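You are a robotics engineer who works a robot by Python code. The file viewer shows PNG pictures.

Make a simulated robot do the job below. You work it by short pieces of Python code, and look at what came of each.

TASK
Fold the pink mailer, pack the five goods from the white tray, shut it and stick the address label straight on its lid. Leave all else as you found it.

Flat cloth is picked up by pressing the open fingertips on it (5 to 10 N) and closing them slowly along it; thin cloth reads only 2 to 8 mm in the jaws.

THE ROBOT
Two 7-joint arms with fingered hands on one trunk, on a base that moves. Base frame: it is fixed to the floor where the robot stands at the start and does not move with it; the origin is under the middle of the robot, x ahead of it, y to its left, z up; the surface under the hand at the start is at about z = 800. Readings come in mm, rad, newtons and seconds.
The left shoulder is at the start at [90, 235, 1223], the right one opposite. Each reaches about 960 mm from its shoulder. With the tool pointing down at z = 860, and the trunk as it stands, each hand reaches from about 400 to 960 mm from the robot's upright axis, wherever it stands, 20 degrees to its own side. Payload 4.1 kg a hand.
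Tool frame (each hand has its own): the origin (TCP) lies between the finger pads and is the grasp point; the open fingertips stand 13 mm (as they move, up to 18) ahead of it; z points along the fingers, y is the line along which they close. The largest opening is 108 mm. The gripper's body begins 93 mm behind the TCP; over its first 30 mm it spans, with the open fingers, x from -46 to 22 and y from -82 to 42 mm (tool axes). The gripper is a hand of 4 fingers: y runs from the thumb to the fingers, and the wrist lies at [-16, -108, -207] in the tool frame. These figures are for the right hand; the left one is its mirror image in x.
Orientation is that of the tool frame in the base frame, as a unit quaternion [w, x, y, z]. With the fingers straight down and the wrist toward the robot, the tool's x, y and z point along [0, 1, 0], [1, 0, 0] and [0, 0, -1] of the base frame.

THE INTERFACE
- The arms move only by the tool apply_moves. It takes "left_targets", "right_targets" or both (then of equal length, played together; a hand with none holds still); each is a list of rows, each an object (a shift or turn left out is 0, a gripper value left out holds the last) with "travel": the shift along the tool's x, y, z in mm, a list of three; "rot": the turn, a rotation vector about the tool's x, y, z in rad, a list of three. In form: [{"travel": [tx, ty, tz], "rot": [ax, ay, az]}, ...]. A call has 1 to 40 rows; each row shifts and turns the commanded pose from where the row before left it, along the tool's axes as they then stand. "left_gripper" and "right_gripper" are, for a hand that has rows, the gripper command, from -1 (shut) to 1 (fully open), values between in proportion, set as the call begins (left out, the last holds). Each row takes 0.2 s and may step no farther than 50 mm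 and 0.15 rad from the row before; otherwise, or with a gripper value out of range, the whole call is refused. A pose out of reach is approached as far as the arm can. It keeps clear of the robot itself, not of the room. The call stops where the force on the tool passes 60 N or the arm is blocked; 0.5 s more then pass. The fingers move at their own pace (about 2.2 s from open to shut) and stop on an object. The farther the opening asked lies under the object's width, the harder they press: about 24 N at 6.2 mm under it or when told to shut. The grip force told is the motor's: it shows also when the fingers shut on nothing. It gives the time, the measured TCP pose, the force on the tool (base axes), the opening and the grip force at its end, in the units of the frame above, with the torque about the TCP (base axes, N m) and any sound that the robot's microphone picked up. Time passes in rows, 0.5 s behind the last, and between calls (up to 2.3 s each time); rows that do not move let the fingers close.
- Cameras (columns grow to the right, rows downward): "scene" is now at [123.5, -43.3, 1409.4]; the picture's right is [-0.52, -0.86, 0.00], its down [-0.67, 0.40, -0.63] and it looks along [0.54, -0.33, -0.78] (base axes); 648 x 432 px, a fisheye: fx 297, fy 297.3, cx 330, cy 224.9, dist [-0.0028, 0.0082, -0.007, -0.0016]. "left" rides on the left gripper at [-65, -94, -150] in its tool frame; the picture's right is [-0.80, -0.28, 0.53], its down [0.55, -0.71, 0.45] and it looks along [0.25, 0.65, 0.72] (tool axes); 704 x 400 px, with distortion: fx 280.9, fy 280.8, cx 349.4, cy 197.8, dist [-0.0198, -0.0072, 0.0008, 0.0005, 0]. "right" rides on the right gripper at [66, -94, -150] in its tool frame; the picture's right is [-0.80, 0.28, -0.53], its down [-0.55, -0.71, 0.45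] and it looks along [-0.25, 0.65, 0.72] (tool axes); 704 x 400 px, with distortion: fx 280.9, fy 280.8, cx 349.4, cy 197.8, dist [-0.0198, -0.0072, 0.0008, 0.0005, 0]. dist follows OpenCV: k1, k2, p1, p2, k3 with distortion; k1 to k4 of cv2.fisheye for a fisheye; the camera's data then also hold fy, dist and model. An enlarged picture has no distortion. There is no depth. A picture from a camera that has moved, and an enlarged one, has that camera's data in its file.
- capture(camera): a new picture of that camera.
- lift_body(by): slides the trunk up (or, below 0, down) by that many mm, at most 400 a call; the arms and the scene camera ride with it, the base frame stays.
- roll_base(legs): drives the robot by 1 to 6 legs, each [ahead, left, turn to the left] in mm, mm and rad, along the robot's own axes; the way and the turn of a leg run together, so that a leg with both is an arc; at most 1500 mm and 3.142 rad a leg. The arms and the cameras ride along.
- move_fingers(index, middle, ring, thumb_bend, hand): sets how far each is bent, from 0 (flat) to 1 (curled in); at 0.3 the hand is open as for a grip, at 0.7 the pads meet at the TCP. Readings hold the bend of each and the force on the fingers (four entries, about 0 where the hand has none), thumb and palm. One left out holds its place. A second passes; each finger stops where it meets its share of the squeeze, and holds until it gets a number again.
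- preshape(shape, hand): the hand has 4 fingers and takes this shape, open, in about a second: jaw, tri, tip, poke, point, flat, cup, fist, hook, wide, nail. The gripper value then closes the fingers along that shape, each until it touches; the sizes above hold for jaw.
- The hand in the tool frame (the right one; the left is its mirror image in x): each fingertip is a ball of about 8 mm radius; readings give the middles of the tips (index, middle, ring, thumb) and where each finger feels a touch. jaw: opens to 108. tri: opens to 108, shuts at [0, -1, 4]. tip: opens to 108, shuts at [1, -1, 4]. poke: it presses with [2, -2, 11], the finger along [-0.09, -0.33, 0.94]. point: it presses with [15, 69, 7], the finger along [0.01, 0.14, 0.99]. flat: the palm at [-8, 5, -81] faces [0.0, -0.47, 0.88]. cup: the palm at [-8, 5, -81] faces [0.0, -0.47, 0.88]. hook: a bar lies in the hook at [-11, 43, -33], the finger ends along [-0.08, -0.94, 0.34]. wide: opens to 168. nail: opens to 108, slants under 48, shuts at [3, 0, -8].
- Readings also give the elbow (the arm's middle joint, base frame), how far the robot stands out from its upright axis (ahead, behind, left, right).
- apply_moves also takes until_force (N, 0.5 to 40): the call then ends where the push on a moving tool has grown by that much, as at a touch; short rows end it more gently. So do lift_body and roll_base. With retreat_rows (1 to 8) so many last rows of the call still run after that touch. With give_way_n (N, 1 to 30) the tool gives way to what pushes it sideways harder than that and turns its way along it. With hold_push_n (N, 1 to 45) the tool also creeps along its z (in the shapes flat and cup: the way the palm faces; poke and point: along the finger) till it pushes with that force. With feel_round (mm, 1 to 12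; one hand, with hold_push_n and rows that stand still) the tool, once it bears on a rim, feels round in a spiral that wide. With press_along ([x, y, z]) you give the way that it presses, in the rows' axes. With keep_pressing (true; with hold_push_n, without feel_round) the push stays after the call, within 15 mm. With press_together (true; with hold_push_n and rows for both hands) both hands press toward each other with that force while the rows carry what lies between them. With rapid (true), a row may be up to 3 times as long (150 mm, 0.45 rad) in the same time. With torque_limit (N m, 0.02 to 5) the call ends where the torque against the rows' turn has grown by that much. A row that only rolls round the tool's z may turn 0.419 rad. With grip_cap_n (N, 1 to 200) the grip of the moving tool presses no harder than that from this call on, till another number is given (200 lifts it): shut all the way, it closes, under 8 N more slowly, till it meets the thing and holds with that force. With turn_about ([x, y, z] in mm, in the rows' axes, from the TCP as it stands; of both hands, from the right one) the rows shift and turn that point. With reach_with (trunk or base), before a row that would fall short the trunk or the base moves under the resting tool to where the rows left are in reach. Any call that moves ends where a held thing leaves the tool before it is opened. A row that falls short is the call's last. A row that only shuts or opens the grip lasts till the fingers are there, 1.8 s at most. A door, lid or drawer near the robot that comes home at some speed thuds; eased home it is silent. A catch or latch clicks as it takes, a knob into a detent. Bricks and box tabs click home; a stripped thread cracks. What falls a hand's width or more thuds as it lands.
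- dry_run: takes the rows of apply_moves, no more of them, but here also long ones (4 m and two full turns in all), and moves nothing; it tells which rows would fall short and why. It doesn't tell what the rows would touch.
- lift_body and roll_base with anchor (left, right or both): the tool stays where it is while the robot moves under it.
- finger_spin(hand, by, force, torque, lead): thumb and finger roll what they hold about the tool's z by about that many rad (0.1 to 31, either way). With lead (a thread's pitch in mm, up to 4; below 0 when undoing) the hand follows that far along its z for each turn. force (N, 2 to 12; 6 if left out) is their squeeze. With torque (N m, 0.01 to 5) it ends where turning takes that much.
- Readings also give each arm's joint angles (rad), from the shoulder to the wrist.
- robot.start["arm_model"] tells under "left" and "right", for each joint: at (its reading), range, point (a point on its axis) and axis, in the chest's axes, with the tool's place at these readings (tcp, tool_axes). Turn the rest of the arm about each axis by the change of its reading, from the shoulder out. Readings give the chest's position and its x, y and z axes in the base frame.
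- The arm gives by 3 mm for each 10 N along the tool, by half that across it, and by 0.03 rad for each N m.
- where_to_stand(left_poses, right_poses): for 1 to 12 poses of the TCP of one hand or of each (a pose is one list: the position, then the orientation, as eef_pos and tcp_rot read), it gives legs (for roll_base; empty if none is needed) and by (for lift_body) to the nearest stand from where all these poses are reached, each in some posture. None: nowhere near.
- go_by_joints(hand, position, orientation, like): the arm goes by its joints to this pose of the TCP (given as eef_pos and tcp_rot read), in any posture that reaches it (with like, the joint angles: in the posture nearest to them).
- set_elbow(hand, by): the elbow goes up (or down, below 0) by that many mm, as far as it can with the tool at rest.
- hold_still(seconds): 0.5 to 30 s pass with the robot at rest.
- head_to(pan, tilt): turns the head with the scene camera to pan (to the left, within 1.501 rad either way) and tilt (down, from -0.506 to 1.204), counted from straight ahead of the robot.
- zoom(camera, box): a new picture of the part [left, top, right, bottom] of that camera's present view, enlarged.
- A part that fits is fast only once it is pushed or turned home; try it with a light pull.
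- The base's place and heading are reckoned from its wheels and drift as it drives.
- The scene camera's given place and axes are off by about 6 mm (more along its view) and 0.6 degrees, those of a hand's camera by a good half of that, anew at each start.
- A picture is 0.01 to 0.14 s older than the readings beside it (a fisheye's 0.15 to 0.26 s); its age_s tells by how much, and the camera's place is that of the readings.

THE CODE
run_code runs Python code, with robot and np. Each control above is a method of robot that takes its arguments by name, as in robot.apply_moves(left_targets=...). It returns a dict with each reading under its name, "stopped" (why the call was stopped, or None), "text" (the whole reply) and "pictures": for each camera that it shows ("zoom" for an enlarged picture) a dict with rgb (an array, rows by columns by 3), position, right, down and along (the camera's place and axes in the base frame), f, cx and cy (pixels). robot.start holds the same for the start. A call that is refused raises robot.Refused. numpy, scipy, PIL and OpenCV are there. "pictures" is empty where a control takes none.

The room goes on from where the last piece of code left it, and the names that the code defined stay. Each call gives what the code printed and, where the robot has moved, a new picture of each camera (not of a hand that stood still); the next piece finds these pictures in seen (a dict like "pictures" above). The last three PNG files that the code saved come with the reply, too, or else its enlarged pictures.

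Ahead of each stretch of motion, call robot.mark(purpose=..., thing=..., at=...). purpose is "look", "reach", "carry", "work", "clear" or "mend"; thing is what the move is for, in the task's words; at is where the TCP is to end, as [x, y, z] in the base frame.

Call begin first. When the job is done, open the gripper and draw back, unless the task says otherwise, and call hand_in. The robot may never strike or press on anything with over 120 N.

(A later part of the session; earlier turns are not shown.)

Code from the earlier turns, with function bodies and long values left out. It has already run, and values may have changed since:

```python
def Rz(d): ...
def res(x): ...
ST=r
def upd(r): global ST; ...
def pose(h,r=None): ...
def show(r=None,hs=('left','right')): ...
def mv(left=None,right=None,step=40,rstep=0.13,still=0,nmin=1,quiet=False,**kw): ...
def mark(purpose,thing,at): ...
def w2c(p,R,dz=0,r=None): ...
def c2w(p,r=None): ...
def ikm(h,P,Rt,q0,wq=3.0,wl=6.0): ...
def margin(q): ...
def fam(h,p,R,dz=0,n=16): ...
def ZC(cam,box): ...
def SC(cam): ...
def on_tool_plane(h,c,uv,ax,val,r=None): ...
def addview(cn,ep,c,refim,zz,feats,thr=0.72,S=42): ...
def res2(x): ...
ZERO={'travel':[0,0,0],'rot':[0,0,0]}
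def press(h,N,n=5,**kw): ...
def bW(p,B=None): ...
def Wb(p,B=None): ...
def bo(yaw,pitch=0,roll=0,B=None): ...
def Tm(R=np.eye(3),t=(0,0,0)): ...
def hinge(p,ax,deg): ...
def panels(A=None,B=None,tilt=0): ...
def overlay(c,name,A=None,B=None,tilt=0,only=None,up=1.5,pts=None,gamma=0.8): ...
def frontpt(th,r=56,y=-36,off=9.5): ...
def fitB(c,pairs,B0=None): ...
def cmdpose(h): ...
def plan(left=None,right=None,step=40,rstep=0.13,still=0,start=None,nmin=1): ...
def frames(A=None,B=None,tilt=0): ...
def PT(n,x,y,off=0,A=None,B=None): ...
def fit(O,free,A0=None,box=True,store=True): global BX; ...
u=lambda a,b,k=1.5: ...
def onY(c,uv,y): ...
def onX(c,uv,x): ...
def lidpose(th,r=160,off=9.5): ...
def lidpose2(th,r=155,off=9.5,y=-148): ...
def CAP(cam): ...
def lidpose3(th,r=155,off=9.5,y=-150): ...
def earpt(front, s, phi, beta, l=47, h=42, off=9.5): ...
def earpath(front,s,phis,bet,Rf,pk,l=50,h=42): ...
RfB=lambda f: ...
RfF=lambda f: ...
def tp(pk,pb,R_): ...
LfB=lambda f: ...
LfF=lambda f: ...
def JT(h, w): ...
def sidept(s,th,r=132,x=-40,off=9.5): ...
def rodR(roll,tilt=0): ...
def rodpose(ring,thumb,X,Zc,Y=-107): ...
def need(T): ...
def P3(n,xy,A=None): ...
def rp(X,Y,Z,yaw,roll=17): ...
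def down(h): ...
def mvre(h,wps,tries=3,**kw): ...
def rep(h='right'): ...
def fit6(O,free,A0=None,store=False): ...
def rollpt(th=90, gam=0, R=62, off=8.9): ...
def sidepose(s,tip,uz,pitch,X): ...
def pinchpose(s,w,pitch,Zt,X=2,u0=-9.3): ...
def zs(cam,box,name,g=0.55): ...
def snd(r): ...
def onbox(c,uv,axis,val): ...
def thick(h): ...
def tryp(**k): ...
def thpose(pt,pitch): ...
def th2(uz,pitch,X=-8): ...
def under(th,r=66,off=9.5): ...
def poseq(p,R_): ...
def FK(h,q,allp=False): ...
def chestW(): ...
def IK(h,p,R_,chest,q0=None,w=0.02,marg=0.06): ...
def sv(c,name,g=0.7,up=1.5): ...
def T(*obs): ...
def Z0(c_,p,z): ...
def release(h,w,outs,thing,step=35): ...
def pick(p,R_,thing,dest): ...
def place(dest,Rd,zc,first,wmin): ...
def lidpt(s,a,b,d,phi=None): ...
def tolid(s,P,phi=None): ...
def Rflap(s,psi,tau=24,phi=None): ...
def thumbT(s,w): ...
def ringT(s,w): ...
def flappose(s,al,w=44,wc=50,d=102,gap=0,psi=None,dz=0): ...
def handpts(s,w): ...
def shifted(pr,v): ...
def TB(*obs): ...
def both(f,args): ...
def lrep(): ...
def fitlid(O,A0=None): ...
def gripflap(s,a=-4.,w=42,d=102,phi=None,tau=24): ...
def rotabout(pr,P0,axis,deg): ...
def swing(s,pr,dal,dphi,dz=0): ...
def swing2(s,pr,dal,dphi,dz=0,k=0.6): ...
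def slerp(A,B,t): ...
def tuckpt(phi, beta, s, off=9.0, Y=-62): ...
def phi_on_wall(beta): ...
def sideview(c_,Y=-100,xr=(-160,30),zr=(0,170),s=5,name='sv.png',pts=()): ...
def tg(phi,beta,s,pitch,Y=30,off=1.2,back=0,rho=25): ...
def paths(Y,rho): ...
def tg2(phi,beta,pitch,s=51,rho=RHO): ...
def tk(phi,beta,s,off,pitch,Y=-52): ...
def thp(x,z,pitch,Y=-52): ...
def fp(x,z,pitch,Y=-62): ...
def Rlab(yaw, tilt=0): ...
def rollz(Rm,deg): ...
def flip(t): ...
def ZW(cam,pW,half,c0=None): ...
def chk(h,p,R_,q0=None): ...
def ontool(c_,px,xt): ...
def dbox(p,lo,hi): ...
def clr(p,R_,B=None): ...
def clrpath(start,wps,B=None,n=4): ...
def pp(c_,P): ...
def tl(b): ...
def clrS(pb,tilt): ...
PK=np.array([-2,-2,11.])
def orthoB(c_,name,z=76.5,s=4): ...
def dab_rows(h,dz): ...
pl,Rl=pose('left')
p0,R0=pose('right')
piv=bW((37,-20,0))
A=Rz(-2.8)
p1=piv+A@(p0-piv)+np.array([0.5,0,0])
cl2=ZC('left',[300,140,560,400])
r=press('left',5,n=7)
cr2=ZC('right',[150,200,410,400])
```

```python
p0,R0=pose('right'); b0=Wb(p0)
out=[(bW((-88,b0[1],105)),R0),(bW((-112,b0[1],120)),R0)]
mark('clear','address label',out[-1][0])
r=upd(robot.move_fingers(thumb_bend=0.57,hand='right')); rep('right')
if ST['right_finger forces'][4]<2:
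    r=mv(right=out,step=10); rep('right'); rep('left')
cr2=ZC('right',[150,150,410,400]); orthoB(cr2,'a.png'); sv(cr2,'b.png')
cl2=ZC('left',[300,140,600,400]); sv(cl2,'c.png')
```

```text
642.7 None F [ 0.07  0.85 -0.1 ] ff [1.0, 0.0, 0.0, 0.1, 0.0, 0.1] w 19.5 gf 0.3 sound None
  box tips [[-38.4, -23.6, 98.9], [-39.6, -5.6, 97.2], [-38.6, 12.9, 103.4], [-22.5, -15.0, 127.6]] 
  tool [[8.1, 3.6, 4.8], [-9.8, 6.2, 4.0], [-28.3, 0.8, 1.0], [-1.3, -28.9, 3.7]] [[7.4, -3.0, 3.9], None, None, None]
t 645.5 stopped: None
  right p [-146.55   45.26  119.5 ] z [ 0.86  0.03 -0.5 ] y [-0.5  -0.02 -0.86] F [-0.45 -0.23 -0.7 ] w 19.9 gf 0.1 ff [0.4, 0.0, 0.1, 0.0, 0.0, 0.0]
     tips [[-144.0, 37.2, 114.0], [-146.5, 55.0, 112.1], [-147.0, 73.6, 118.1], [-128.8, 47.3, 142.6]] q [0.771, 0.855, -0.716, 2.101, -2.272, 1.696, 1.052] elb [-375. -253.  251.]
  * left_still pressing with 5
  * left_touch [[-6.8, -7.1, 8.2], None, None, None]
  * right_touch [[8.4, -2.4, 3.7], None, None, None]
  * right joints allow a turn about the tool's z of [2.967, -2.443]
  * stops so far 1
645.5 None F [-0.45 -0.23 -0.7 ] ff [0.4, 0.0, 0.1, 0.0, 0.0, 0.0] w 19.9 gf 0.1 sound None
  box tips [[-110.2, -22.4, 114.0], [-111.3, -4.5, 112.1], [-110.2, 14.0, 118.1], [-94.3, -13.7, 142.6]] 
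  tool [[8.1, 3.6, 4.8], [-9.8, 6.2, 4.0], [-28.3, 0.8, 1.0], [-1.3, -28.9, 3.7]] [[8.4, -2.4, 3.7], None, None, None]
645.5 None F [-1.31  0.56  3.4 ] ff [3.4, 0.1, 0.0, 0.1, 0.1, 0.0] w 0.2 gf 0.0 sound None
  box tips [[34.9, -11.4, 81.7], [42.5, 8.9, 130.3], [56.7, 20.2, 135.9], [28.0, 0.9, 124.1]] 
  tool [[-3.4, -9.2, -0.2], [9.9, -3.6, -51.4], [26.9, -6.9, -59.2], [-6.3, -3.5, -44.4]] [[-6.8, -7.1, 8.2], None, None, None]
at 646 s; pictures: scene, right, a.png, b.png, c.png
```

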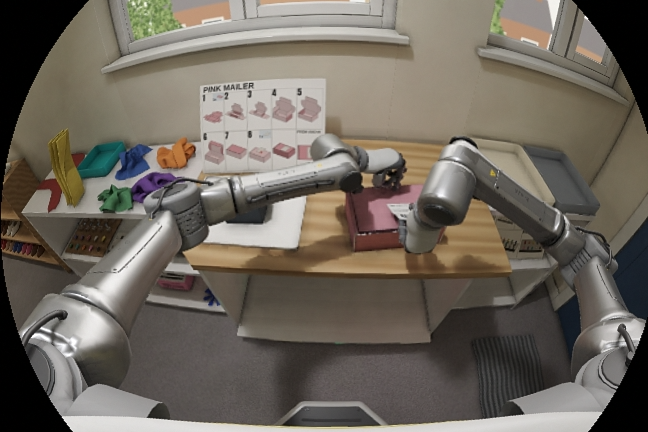

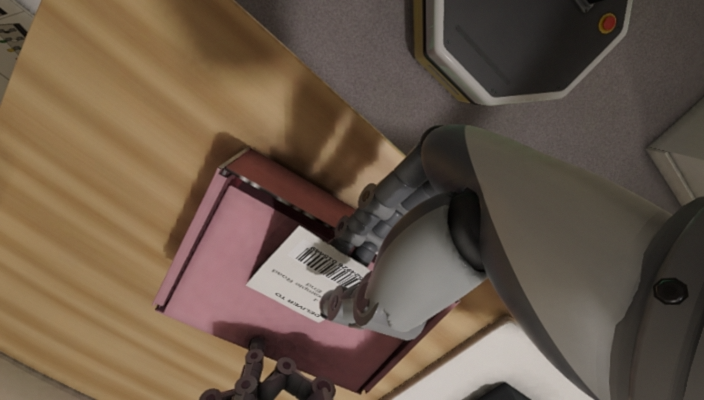

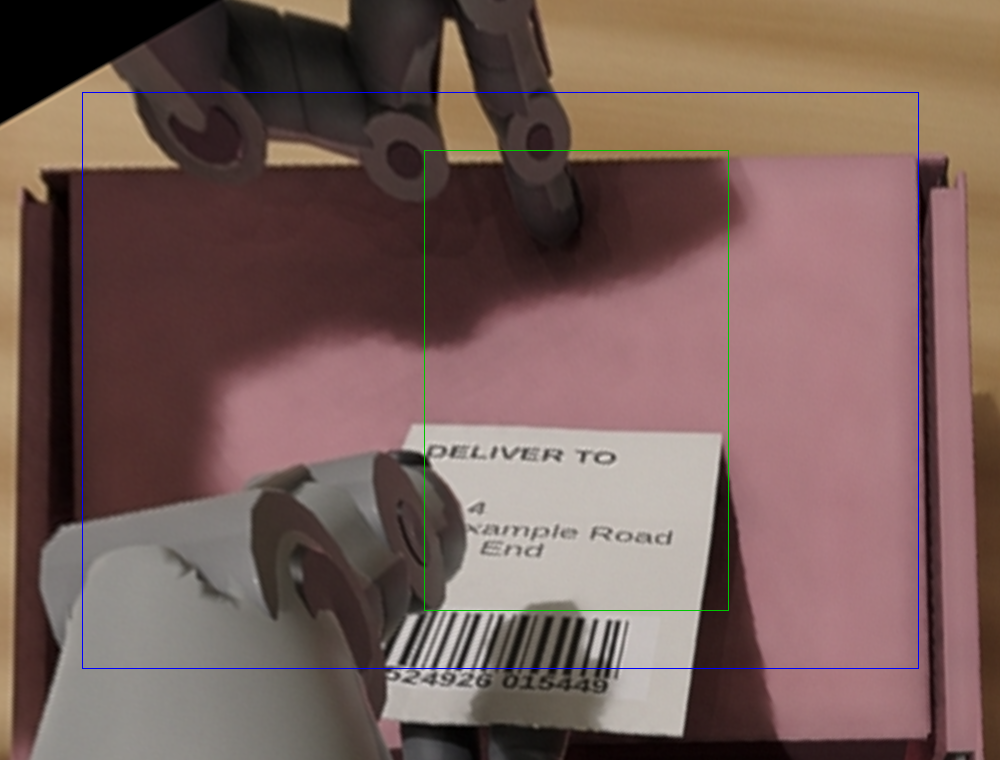

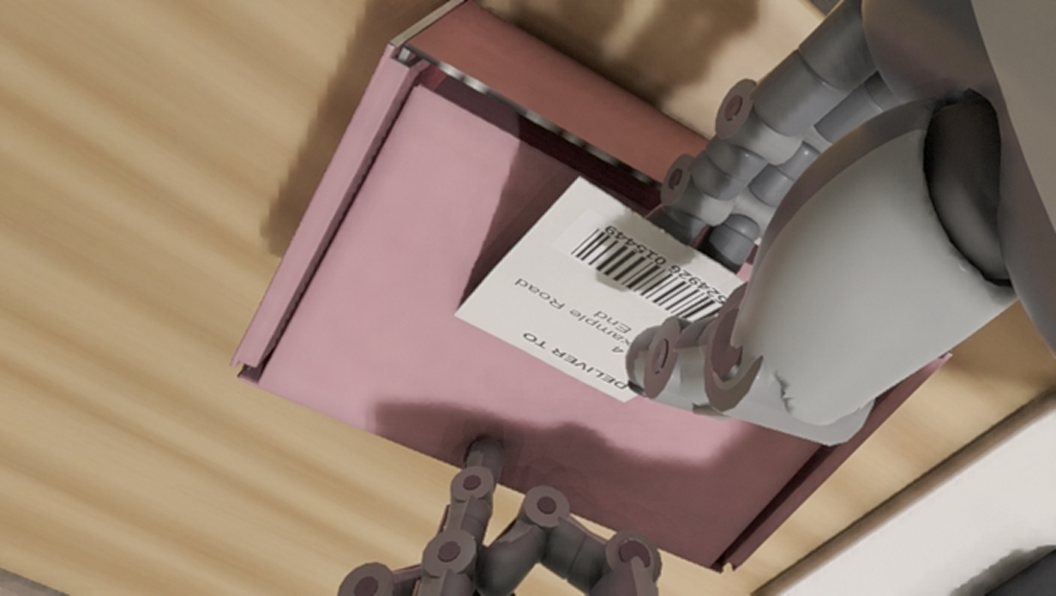

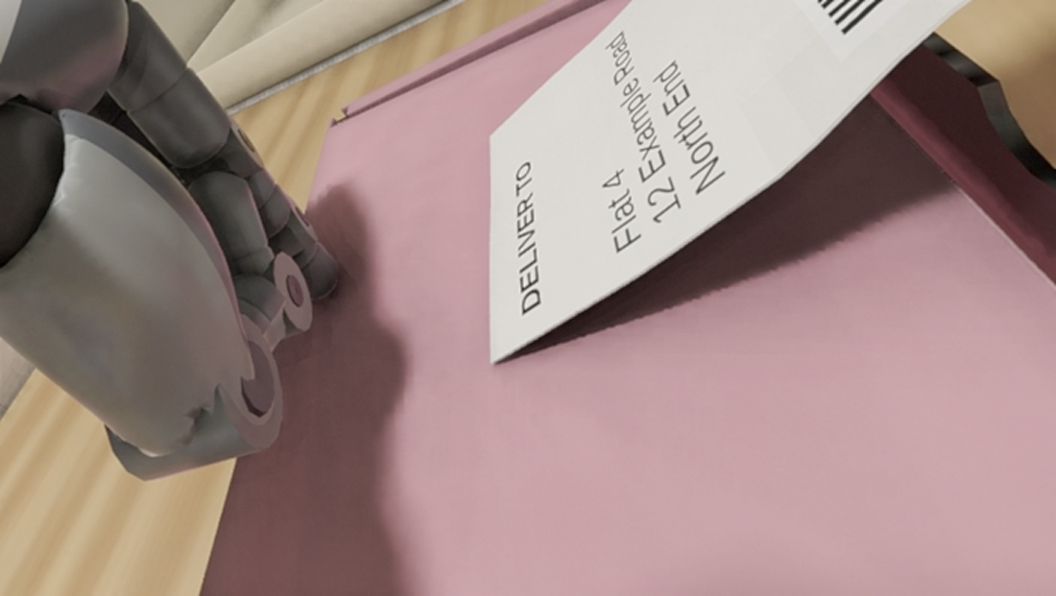

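```python
cl=ZC('left',[400,0,704,260]); sv(cl,'a.png')
cr=ZC('right',[280,190,400,300]); sv(cr,'b.png')
cs=ZC('scene',[340,175,450,265]); sv(cs,'c.png')
print(ST['text'])
```

```text
time: 645.5
left_eef_pos: [488.8, -367.8, 885.5]
left_tcp_rot: [0.22, 0.974, 0.058, 0.012]
left_contact_force: [-1.1, 0.9, 3.4]
left_still pressing with: 5
left_torque: [0.0, 0.04, -0.04]
left_gripper_width: 0.2
left_gripper_force: 0.0
left_shape: poke
left_bend: [0.74, 0.93, 0.95, 1.0]
left_finger forces: [3.4, 0.1, 0.0, 0.1, 0.1, 0.0]
left_fingertips: [[-3.4, -9.2, -0.2], [9.9, -3.6, -51.4], [26.9, -6.9, -59.2], [-6.3, -3.5, -44.4]]
left_touch: [[-6.8, -7.1, 8.2], -, -, -]
left_joint angles: [1.127, 0.346, -1.204, 1.342, 1.187, -0.405, -0.017]
left_elbow: [346.3, 135.2, 1069.0]
right_eef_pos: [339.6, -334.1, 919.5]
right_tcp_rot: [0.304, -0.534, 0.683, -0.394]
right_contact_force: [-0.5, -0.1, -0.7]
right_torque: [0.02, 0.01, -0.01]
right_gripper_width: 19.9
right_gripper_force: 0.1
right_shape: fingers
right_bend: [0.7, 0.7, 0.71, 0.57]
right_finger forces: [0.4, 0.0, 0.1, 0.0, 0.0, 0.0]
right_fingertips: [[8.1, 3.6, 4.8], [-9.8, 6.2, 4.0], [-28.3, 0.8, 1.0], [-1.3, -28.9, 3.7]]
right_touch: [[8.4, -2.4, 3.7], -, -, -]
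right_joint angles: [0.771, 0.855, -0.716, 2.101, -2.272, 1.696, 1.052]
right_elbow: [37.5, -557.7, 1050.9]
right joints allow a turn about the tool's z of: [2.967, -2.443]
trunk travel left (down, up): [-712.0, 228.0]
robot x, y, heading: [-156.6, -0.7, -0.277]
stands out: [764.0, 289.0, 339.0, 561.0]
chest position: [-148.5, -4.4, 1206.0]
chest axes: [[0.9612, -0.2759, -0.0033], [0.2759, 0.9612, 0.0009], [0.0029, -0.0017, 1.0]]
head pan, tilt: [0.0, 0.85]
stops so far: 1
at 646 s; pictures: a.png, b.png, c.png
```

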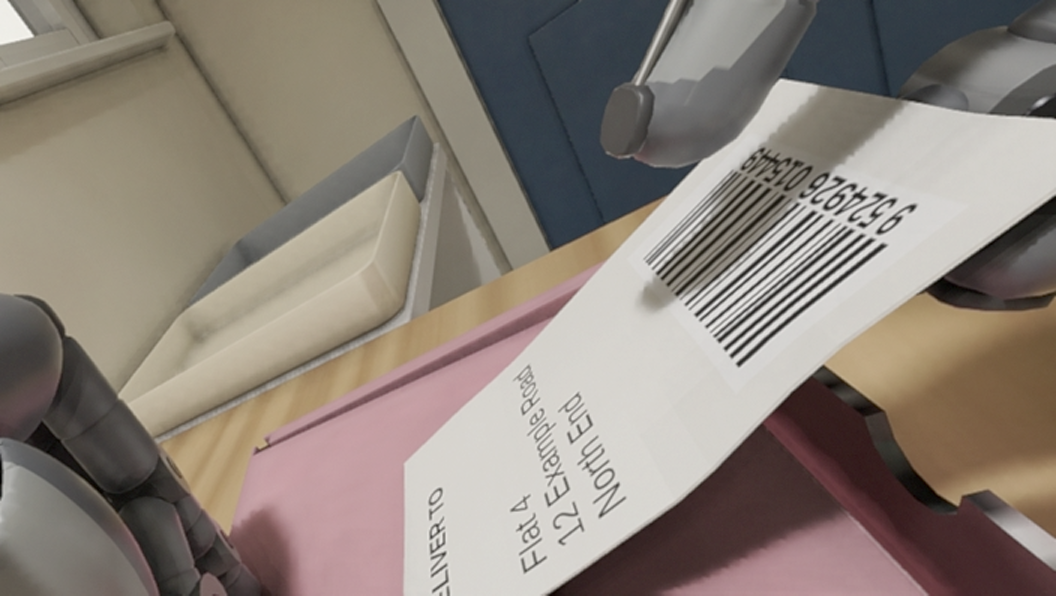

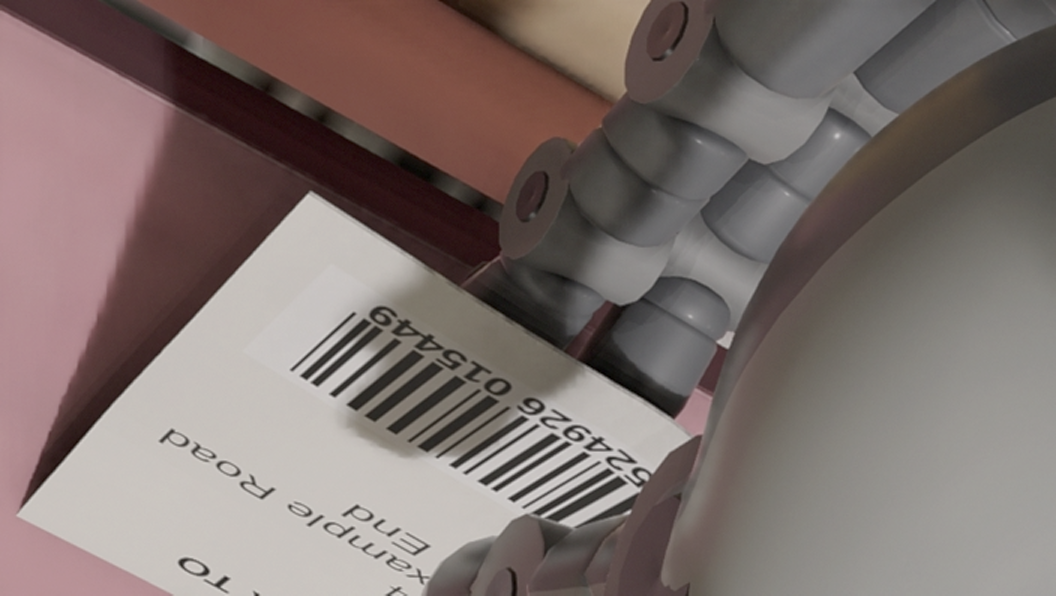

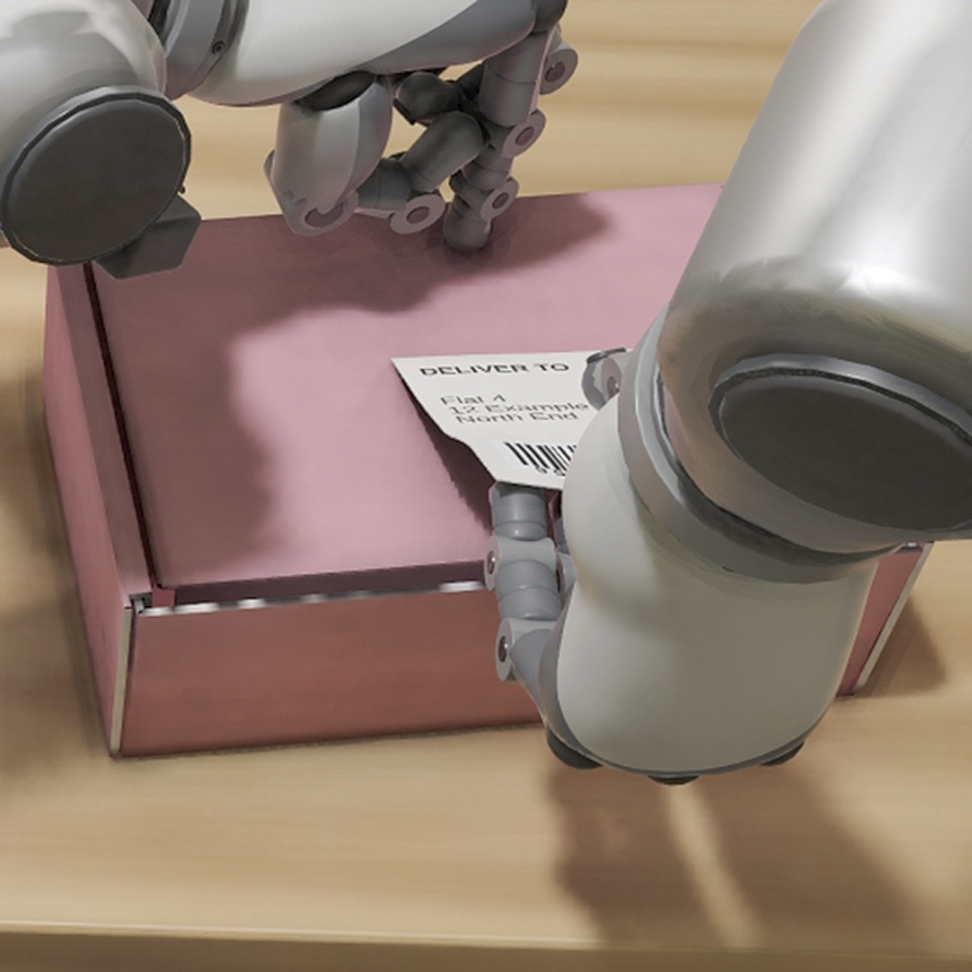

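```python
a=Z0(cs,(112,758),0.3); b=Z0(cs,(851,694),0.3); print(a,b,np.degrees(np.arctan2(b[0]-a[0],a[1]-b[1])))
FLl=Z0(cs,(161,584),70.5); FRl=Z0(cr2,(415,84),70.5); BRl=Z0(cr2,(257,384),77); BLl=Z0(cr2,(712,567),77); print(FLl,FRl,BRl,BLl)
print(np.degrees(np.arctan2(BRl[0]-BLl[0],BLl[1]-BRl[1])),np.degrees(np.arctan2(BRl[1]-FRl[1],BRl[0]-FRl[0])))
print('farL',T((cs,(391,358)),(cr2,(624,402)),(cl2,(493,363))),'farR',T((cr2,(455,315)),(cl2,(491,136))),'nearR',T((cr,(309,192)),(cl,(780,79))))
```

```text
[-149.9  173.7    0.3] [-125.7  -56.6    0.3] 5.998645291345284
[-139.1  163.4   70.5] [-115.9  -45.9   70.5] [ 26.3 -30.2  77. ] [  4.1 180.3  77. ]
6.0203407142918035 6.300387660023334
farL (array([-51. ,  88.4,  73.9]), [1.4, 1.2, 0.8]) farR (array([-45.8,  13. ,  73.3]), [0.5, 0.5]) nearR (array([-148.4,    5.8,  122.5]), [0.6, 0.6])
at 646 s; pictures: none, as the robot has not moved
```

```python
BX=[-57.0,66.6,6.1]
p0,R0=pose('right'); pl,Rl=pose('left'); print(Wb(p0),Wb(pl))
Rq=Rlab(BX[2]-2.1,30); RL=bo(-72,30)
W5=[(p0+np.array([0,0,10]),R0),(bW((-42,-17.5,128)),Rq),(bW((-45.5,-17.5,106)),Rq)]
L5=[(pl+np.array([0,0,24]),Rl),tp(PK,(44,-17,108),RL),tp(PK,(42,-19,96),RL)]
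if tryp(left=L5,right=W5):
    mark('mend','address label',W5[-1][0])
    r=mv(left=L5,right=W5,step=11,still=1); rep('right'); rep('left')
cr2=ZC('right',[150,170,410,400]); orthoB(cr2,'a.png'); sv(cr2,'b.png')
cl2=ZC('left',[300,100,620,400]); sv(cl2,'c.png')
```

```text
[-91.31 -11.7  119.5 ] [ 61.46 -19.25  85.5 ]
every row is in reach
t 647.8 stopped: None
  left p [-12.21  57.46 104.3 ] z [ 0.21 -0.45 -0.87] y [ 0.35 -0.79  0.5 ] F [-0.3   0.33  0.5 ] w 0.2 gf 0.1 ff [0.0, 0.0, 0.1, 0.0, 0.0, 0.1]
     tips [[-14.3, 54.4, 102.6], [-15.2, 87.5, 147.2], [-2.5, 100.7, 152.4], [-28.4, 77.7, 141.1]] q [1.023, 0.37, -1.119, 1.482, 0.932, -0.426, 0.141] elb [-289.  517.  234.]
  right p [-100.28   45.32  105.7 ] z [ 0.86  0.06 -0.5 ] y [-0.5  -0.03 -0.86] F [-0.05 -0.54  0.2 ] w 19.9 gf 0.3 ff [0.4, 0.0, 0.0, 0.0, 0.1, 0.1]
     tips [[-97.4, 37.4, 100.1], [-100.6, 55.2, 98.4], [-101.8, 73.6, 104.7], [-82.6, 47.7, 128.8]] q [0.785, 0.84, -0.721, 1.953, -2.274, 1.593, 0.923] elb [-372. -245.  251.]
  * right_touch [[7.8, -3.7, 3.6], None, None, None]
  * left joints allow a turn about the tool's z of [0.0, -1.047]
  * right joints allow a turn about the tool's z of [3.142, -2.618]
  * stops so far 1
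647.8 None F [-0.05 -0.54  0.2 ] ff [0.4, 0.0, 0.0, 0.0, 0.1, 0.1] w 19.9 gf 0.3 sound None
  box tips [[-43.3, -24.7, 100.1], [-44.6, -6.7, 98.4], [-43.8, 11.7, 104.7], [-27.5, -16.1, 128.8]] 
  tool [[8.1, 3.6, 4.8], [-9.8, 6.2, 4.0], [-28.3, 0.8, 1.0], [-1.3, -28.9, 3.7]] [[7.8, -3.7, 3.6], None, None, None]
647.8 None F [-0.3   0.33  0.5 ] ff [0.0, 0.0, 0.1, 0.0, 0.0, 0.1] w 0.2 gf 0.1 sound None
  box tips [[41.1, -16.6, 102.6], [43.8, 16.4, 147.2], [57.9, 28.1, 152.4], [29.6, 8.0, 141.1]] 
  tool [[-3.2, 0.8, 2.4], [9.9, -3.6, -51.4], [26.9, -6.9, -59.2], [-6.3, -3.5, -44.4]] None
at 648 s; pictures: scene, right, left, a.png, b.png, c.png
```

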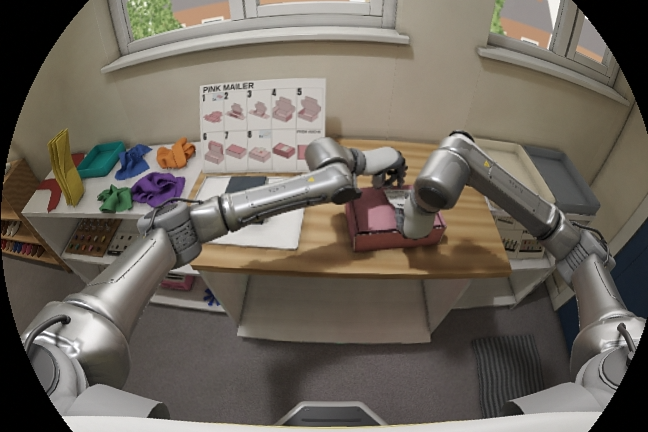

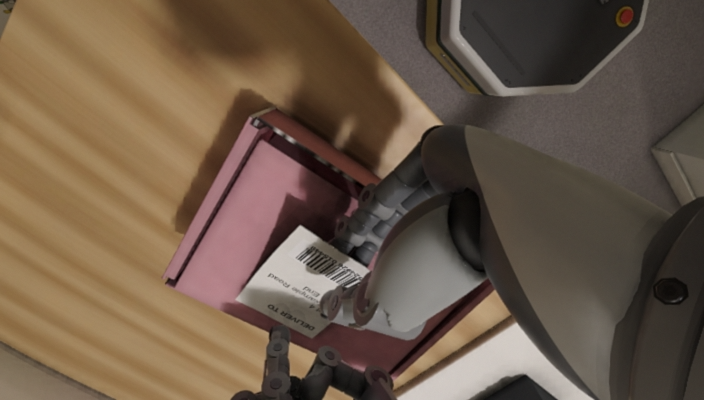

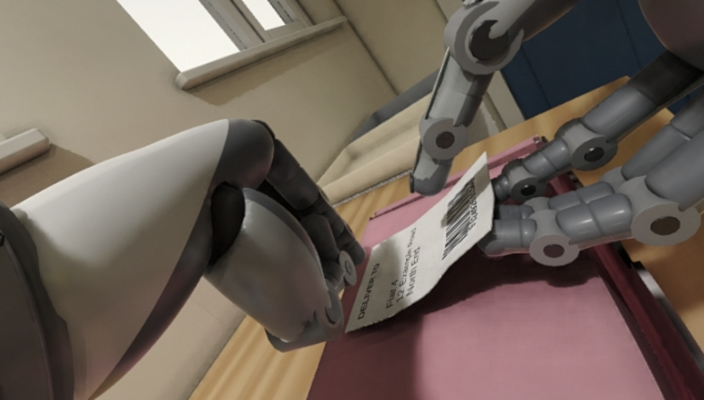

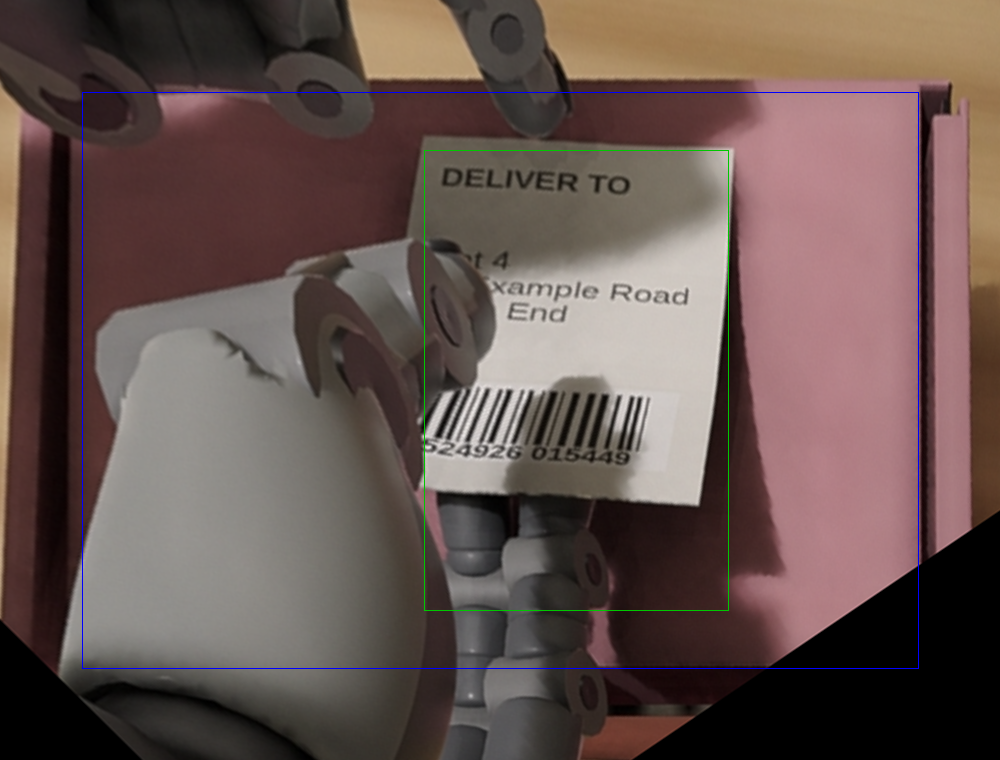

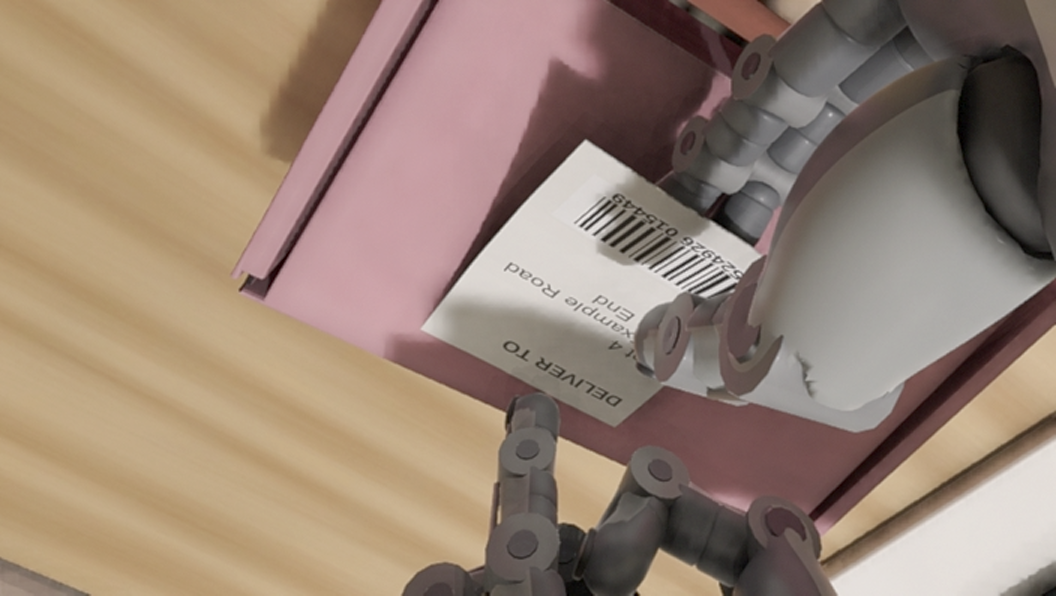

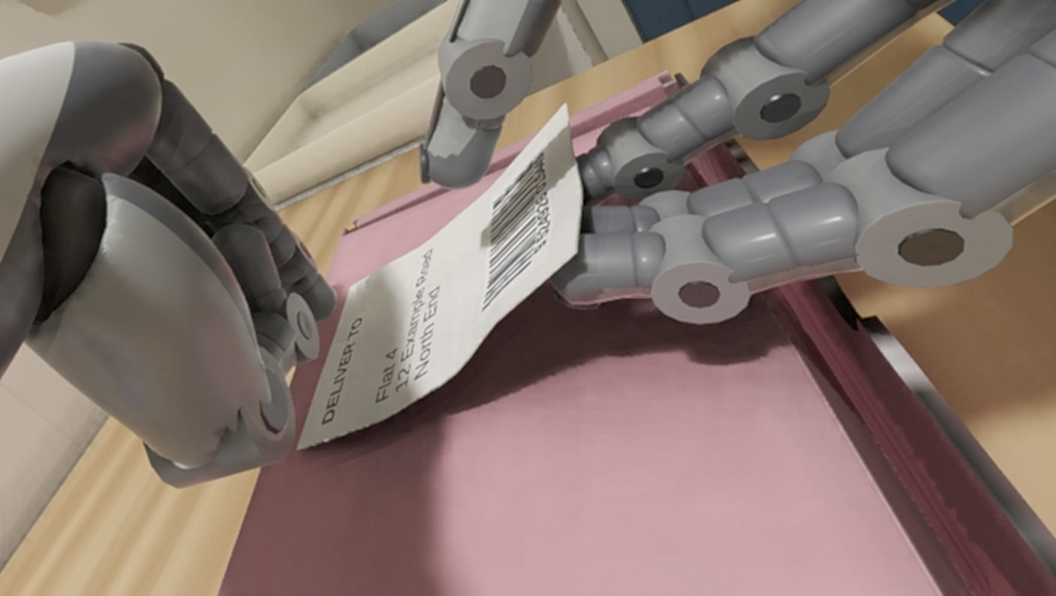

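```python
pl,Rl=pose('left'); p0,R0=pose('right')
piv=bW((40,-19,0)); piv[2]=p0[2]; A=Rz(1.0); p1=piv+A@(p0-piv)
mark('work','address label',pl-np.array([0,0,20]))
r=mv(left=[(pl+np.array([0.5,-1.5,-15]),Rl),(pl+np.array([0.5,-1.5,-20]),Rl)],right=[(p1,A@R0),(p1,A@R0)],step=4,still=1); rep('left'); rep('right')
cr2=ZC('right',[150,170,410,400]); orthoB(cr2,'a.png'); sv(cr2,'b.png')
cl2=ZC('left',[300,100,620,400]); sv(cl2,'c.png')
```

```text
t 649.5 stopped: None
  left p [-11.81  54.97  86.6 ] z [ 0.21 -0.45 -0.87] y [ 0.35 -0.79  0.5 ] F [ 0.88 -0.16  1.  ] w 0.2 gf 0.1 ff [0.0, 0.0, 0.0, 0.0, 0.0, 0.1]
     tips [[-13.9, 51.9, 84.9], [-14.8, 85.1, 129.5], [-2.1, 98.2, 134.7], [-28.0, 75.2, 123.4]] q [1.007, 0.354, -1.133, 1.447, 0.935, -0.394, 0.115] elb [-293.  512.  229.]
  right p [-100.76   44.45  105.9 ] z [ 0.87  0.08 -0.49] y [-0.49 -0.04 -0.87] F [ 0.36 -0.52  0.3 ] w 19.9 gf 0.4 ff [0.4, 0.0, 0.0, 0.0, 0.1, 0.0]
     tips [[-97.7, 36.6, 100.3], [-101.2, 54.3, 98.6], [-102.8, 72.7, 105.0], [-83.4, 47.1, 129.2]] q [0.78, 0.85, -0.719, 1.957, -2.271, 1.576, 0.904] elb [-371. -248.  252.]
  * right_touch [[7.5, -3.4, 3.5], None, None, None]
  * left joints allow a turn about the tool's z of [0.0, -1.047]
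  * right joints allow a turn about the tool's z of [3.142, -2.618]
  * stops so far 1
649.5 None F [ 0.88 -0.16  1.  ] ff [0.0, 0.0, 0.0, 0.0, 0.0, 0.1] w 0.2 gf 0.1 sound None
  box tips [[41.3, -19.1, 84.9], [44.0, 13.9, 129.5], [58.0, 25.6, 134.7], [29.7, 5.4, 123.4]] 
  tool [[-3.2, 0.8, 2.4], [9.9, -3.6, -51.4], [26.9, -6.9, -59.2], [-6.3, -3.5, -44.4]] None
649.5 None F [ 0.36 -0.52  0.3 ] ff [0.4, 0.0, 0.0, 0.0, 0.1, 0.0] w 19.9 gf 0.4 sound None
  box tips [[-43.6, -25.5, 100.3], [-45.3, -7.5, 98.6], [-44.9, 10.9, 105.0], [-28.3, -16.6, 129.2]] 
  tool [[8.1, 3.6, 4.8], [-9.8, 6.2, 4.0], [-28.3, 0.8, 1.0], [-1.3, -28.9, 3.7]] [[7.5, -3.4, 3.5], None, None, None]
at 650 s; pictures: scene, left, a.png, b.png, c.png
```

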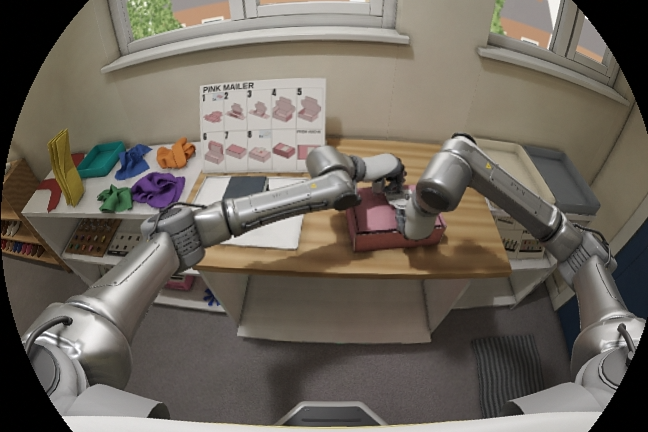

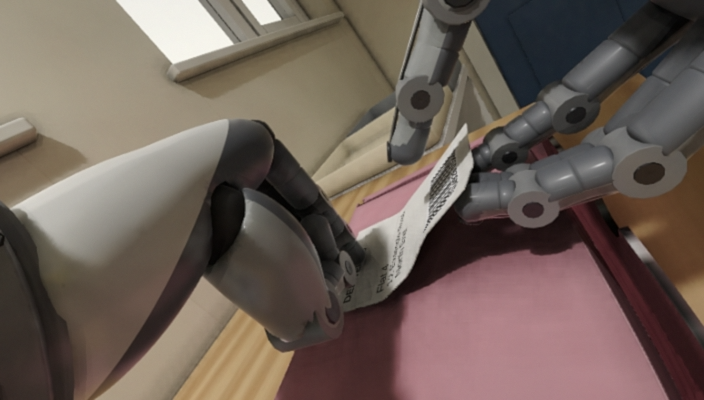

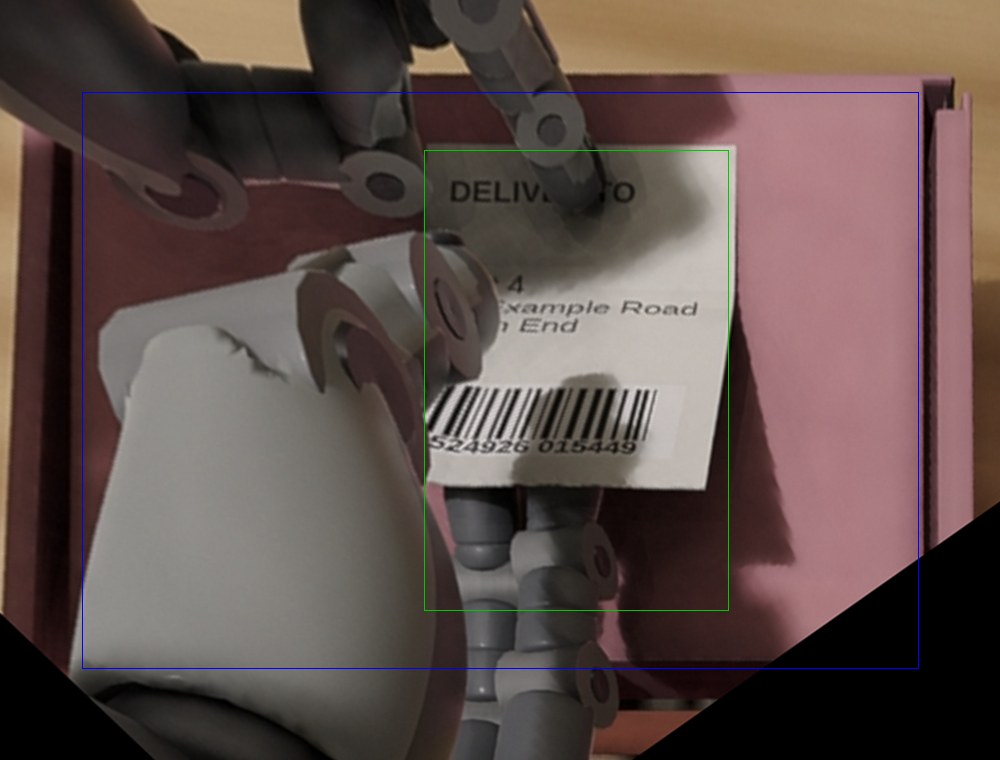

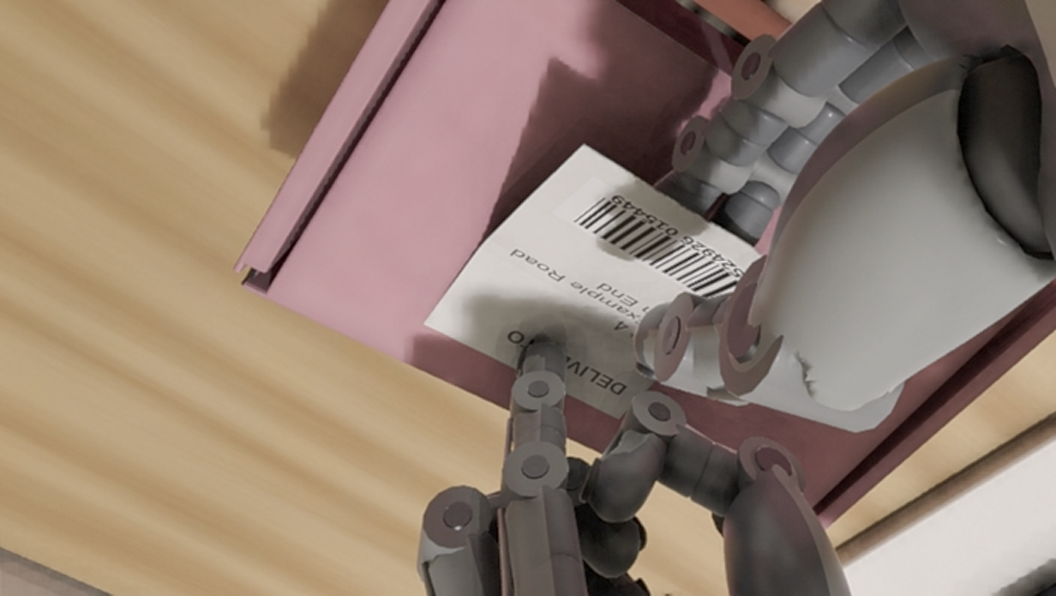

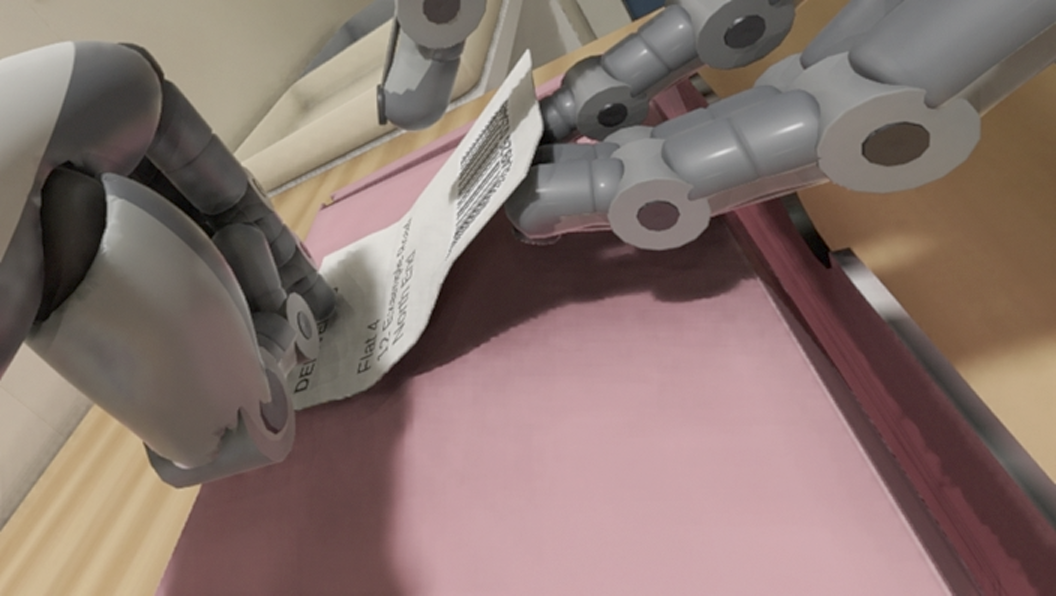

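```python
mark('work','address label',pose('left')[0]-np.array([0,0,3]))
r=press('left',7,n=10); rep('left')
p0,R0=pose('right')
rows=[{'travel':[0,-4,0],'rot':[0,0,0]}]*4+[ZERO]*2
mark('clear','address label',p0+R0@np.array([0,-16,0]))
r=upd(robot.apply_moves(right_targets=rows,right_gripper=26/54-1)); rep('right'); rep('left')
cr2=ZC('right',[150,120,410,400]); orthoB(cr2,'a.png'); sv(cr2,'b.png')
cl2=ZC('left',[300,80,620,400]); sv(cl2,'c.png')
```

```text
t 652.0 stopped: None
  left p [-10.75  53.09  82.8 ] z [ 0.21 -0.45 -0.87] y [ 0.35 -0.79  0.5 ] F [-1.28  0.47  8.2 ] w 0.2 gf 0.1 ff [8.6, 0.0, 0.0, 0.1, 0.0, 0.1]
     tips [[-12.1, 48.7, 80.2], [-13.9, 83.3, 125.6], [-1.2, 96.5, 130.8], [-27.1, 73.4, 119.4]] q [1.009, 0.347, -1.14, 1.429, 0.948, -0.38, 0.105] elb [-292.  512.  224.]
  * left_mean force [-0.01, -0.21, 6.32]
  * left_still pressing with 7
  * left_touch [[-3.7, 2.6, 10.4], None, None, None]
  * right_mean force [0.54, -0.29, -0.22]
  * right_touch [[8.6, -3.2, 5.1], None, None, None]
  * left joints allow a turn about the tool's z of [0.0, -1.047]
  * stops so far 1
652.0 None F [-1.28  0.47  8.2 ] ff [8.6, 0.0, 0.0, 0.1, 0.0, 0.1] w 0.2 gf 0.1 sound None
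  box tips [[42.7, -22.6, 80.2], [44.7, 12.1, 125.6], [58.7, 23.8, 130.8], [30.4, 3.6, 119.4]] 
  tool [[-3.1, 1.7, 4.0], [9.9, -3.6, -51.4], [26.9, -6.9, -59.2], [-6.3, -3.5, -44.4]] [[-3.7, 2.6, 10.4], None, None, None]
653.7 None F [0.73 0.   0.  ] ff [0.0, 0.0, 0.0, 0.0, 0.1, 0.0] w 26.5 gf 0.0 sound None
  box tips [[-45.1, -26.1, 102.7], [-45.2, -8.1, 102.7], [-48.0, 10.2, 103.7], [-26.2, -17.9, 138.6]] 
  tool [[8.2, 19.8, 4.1], [-9.8, 20.1, 3.8], [-28.0, 21.0, 0.7], [-0.6, -20.6, 2.7]] None
653.7 None F [-1.47  0.41  9.5 ] ff [8.8, 0.0, 0.0, 0.1, 0.1, 0.0] w 0.2 gf 0.1 sound None
  box tips [[44.0, -21.3, 80.8], [45.1, 11.8, 125.7], [59.1, 23.5, 130.9], [30.9, 3.3, 119.6]] 
  tool [[-1.7, 0.8, 3.0], [9.9, -3.6, -51.4], [26.9, -6.9, -59.2], [-6.3, -3.5, -44.4]] [[-3.2, 1.7, 11.6], None, None, None]
at 654 s; pictures: scene, right, a.png, b.png, c.png
```

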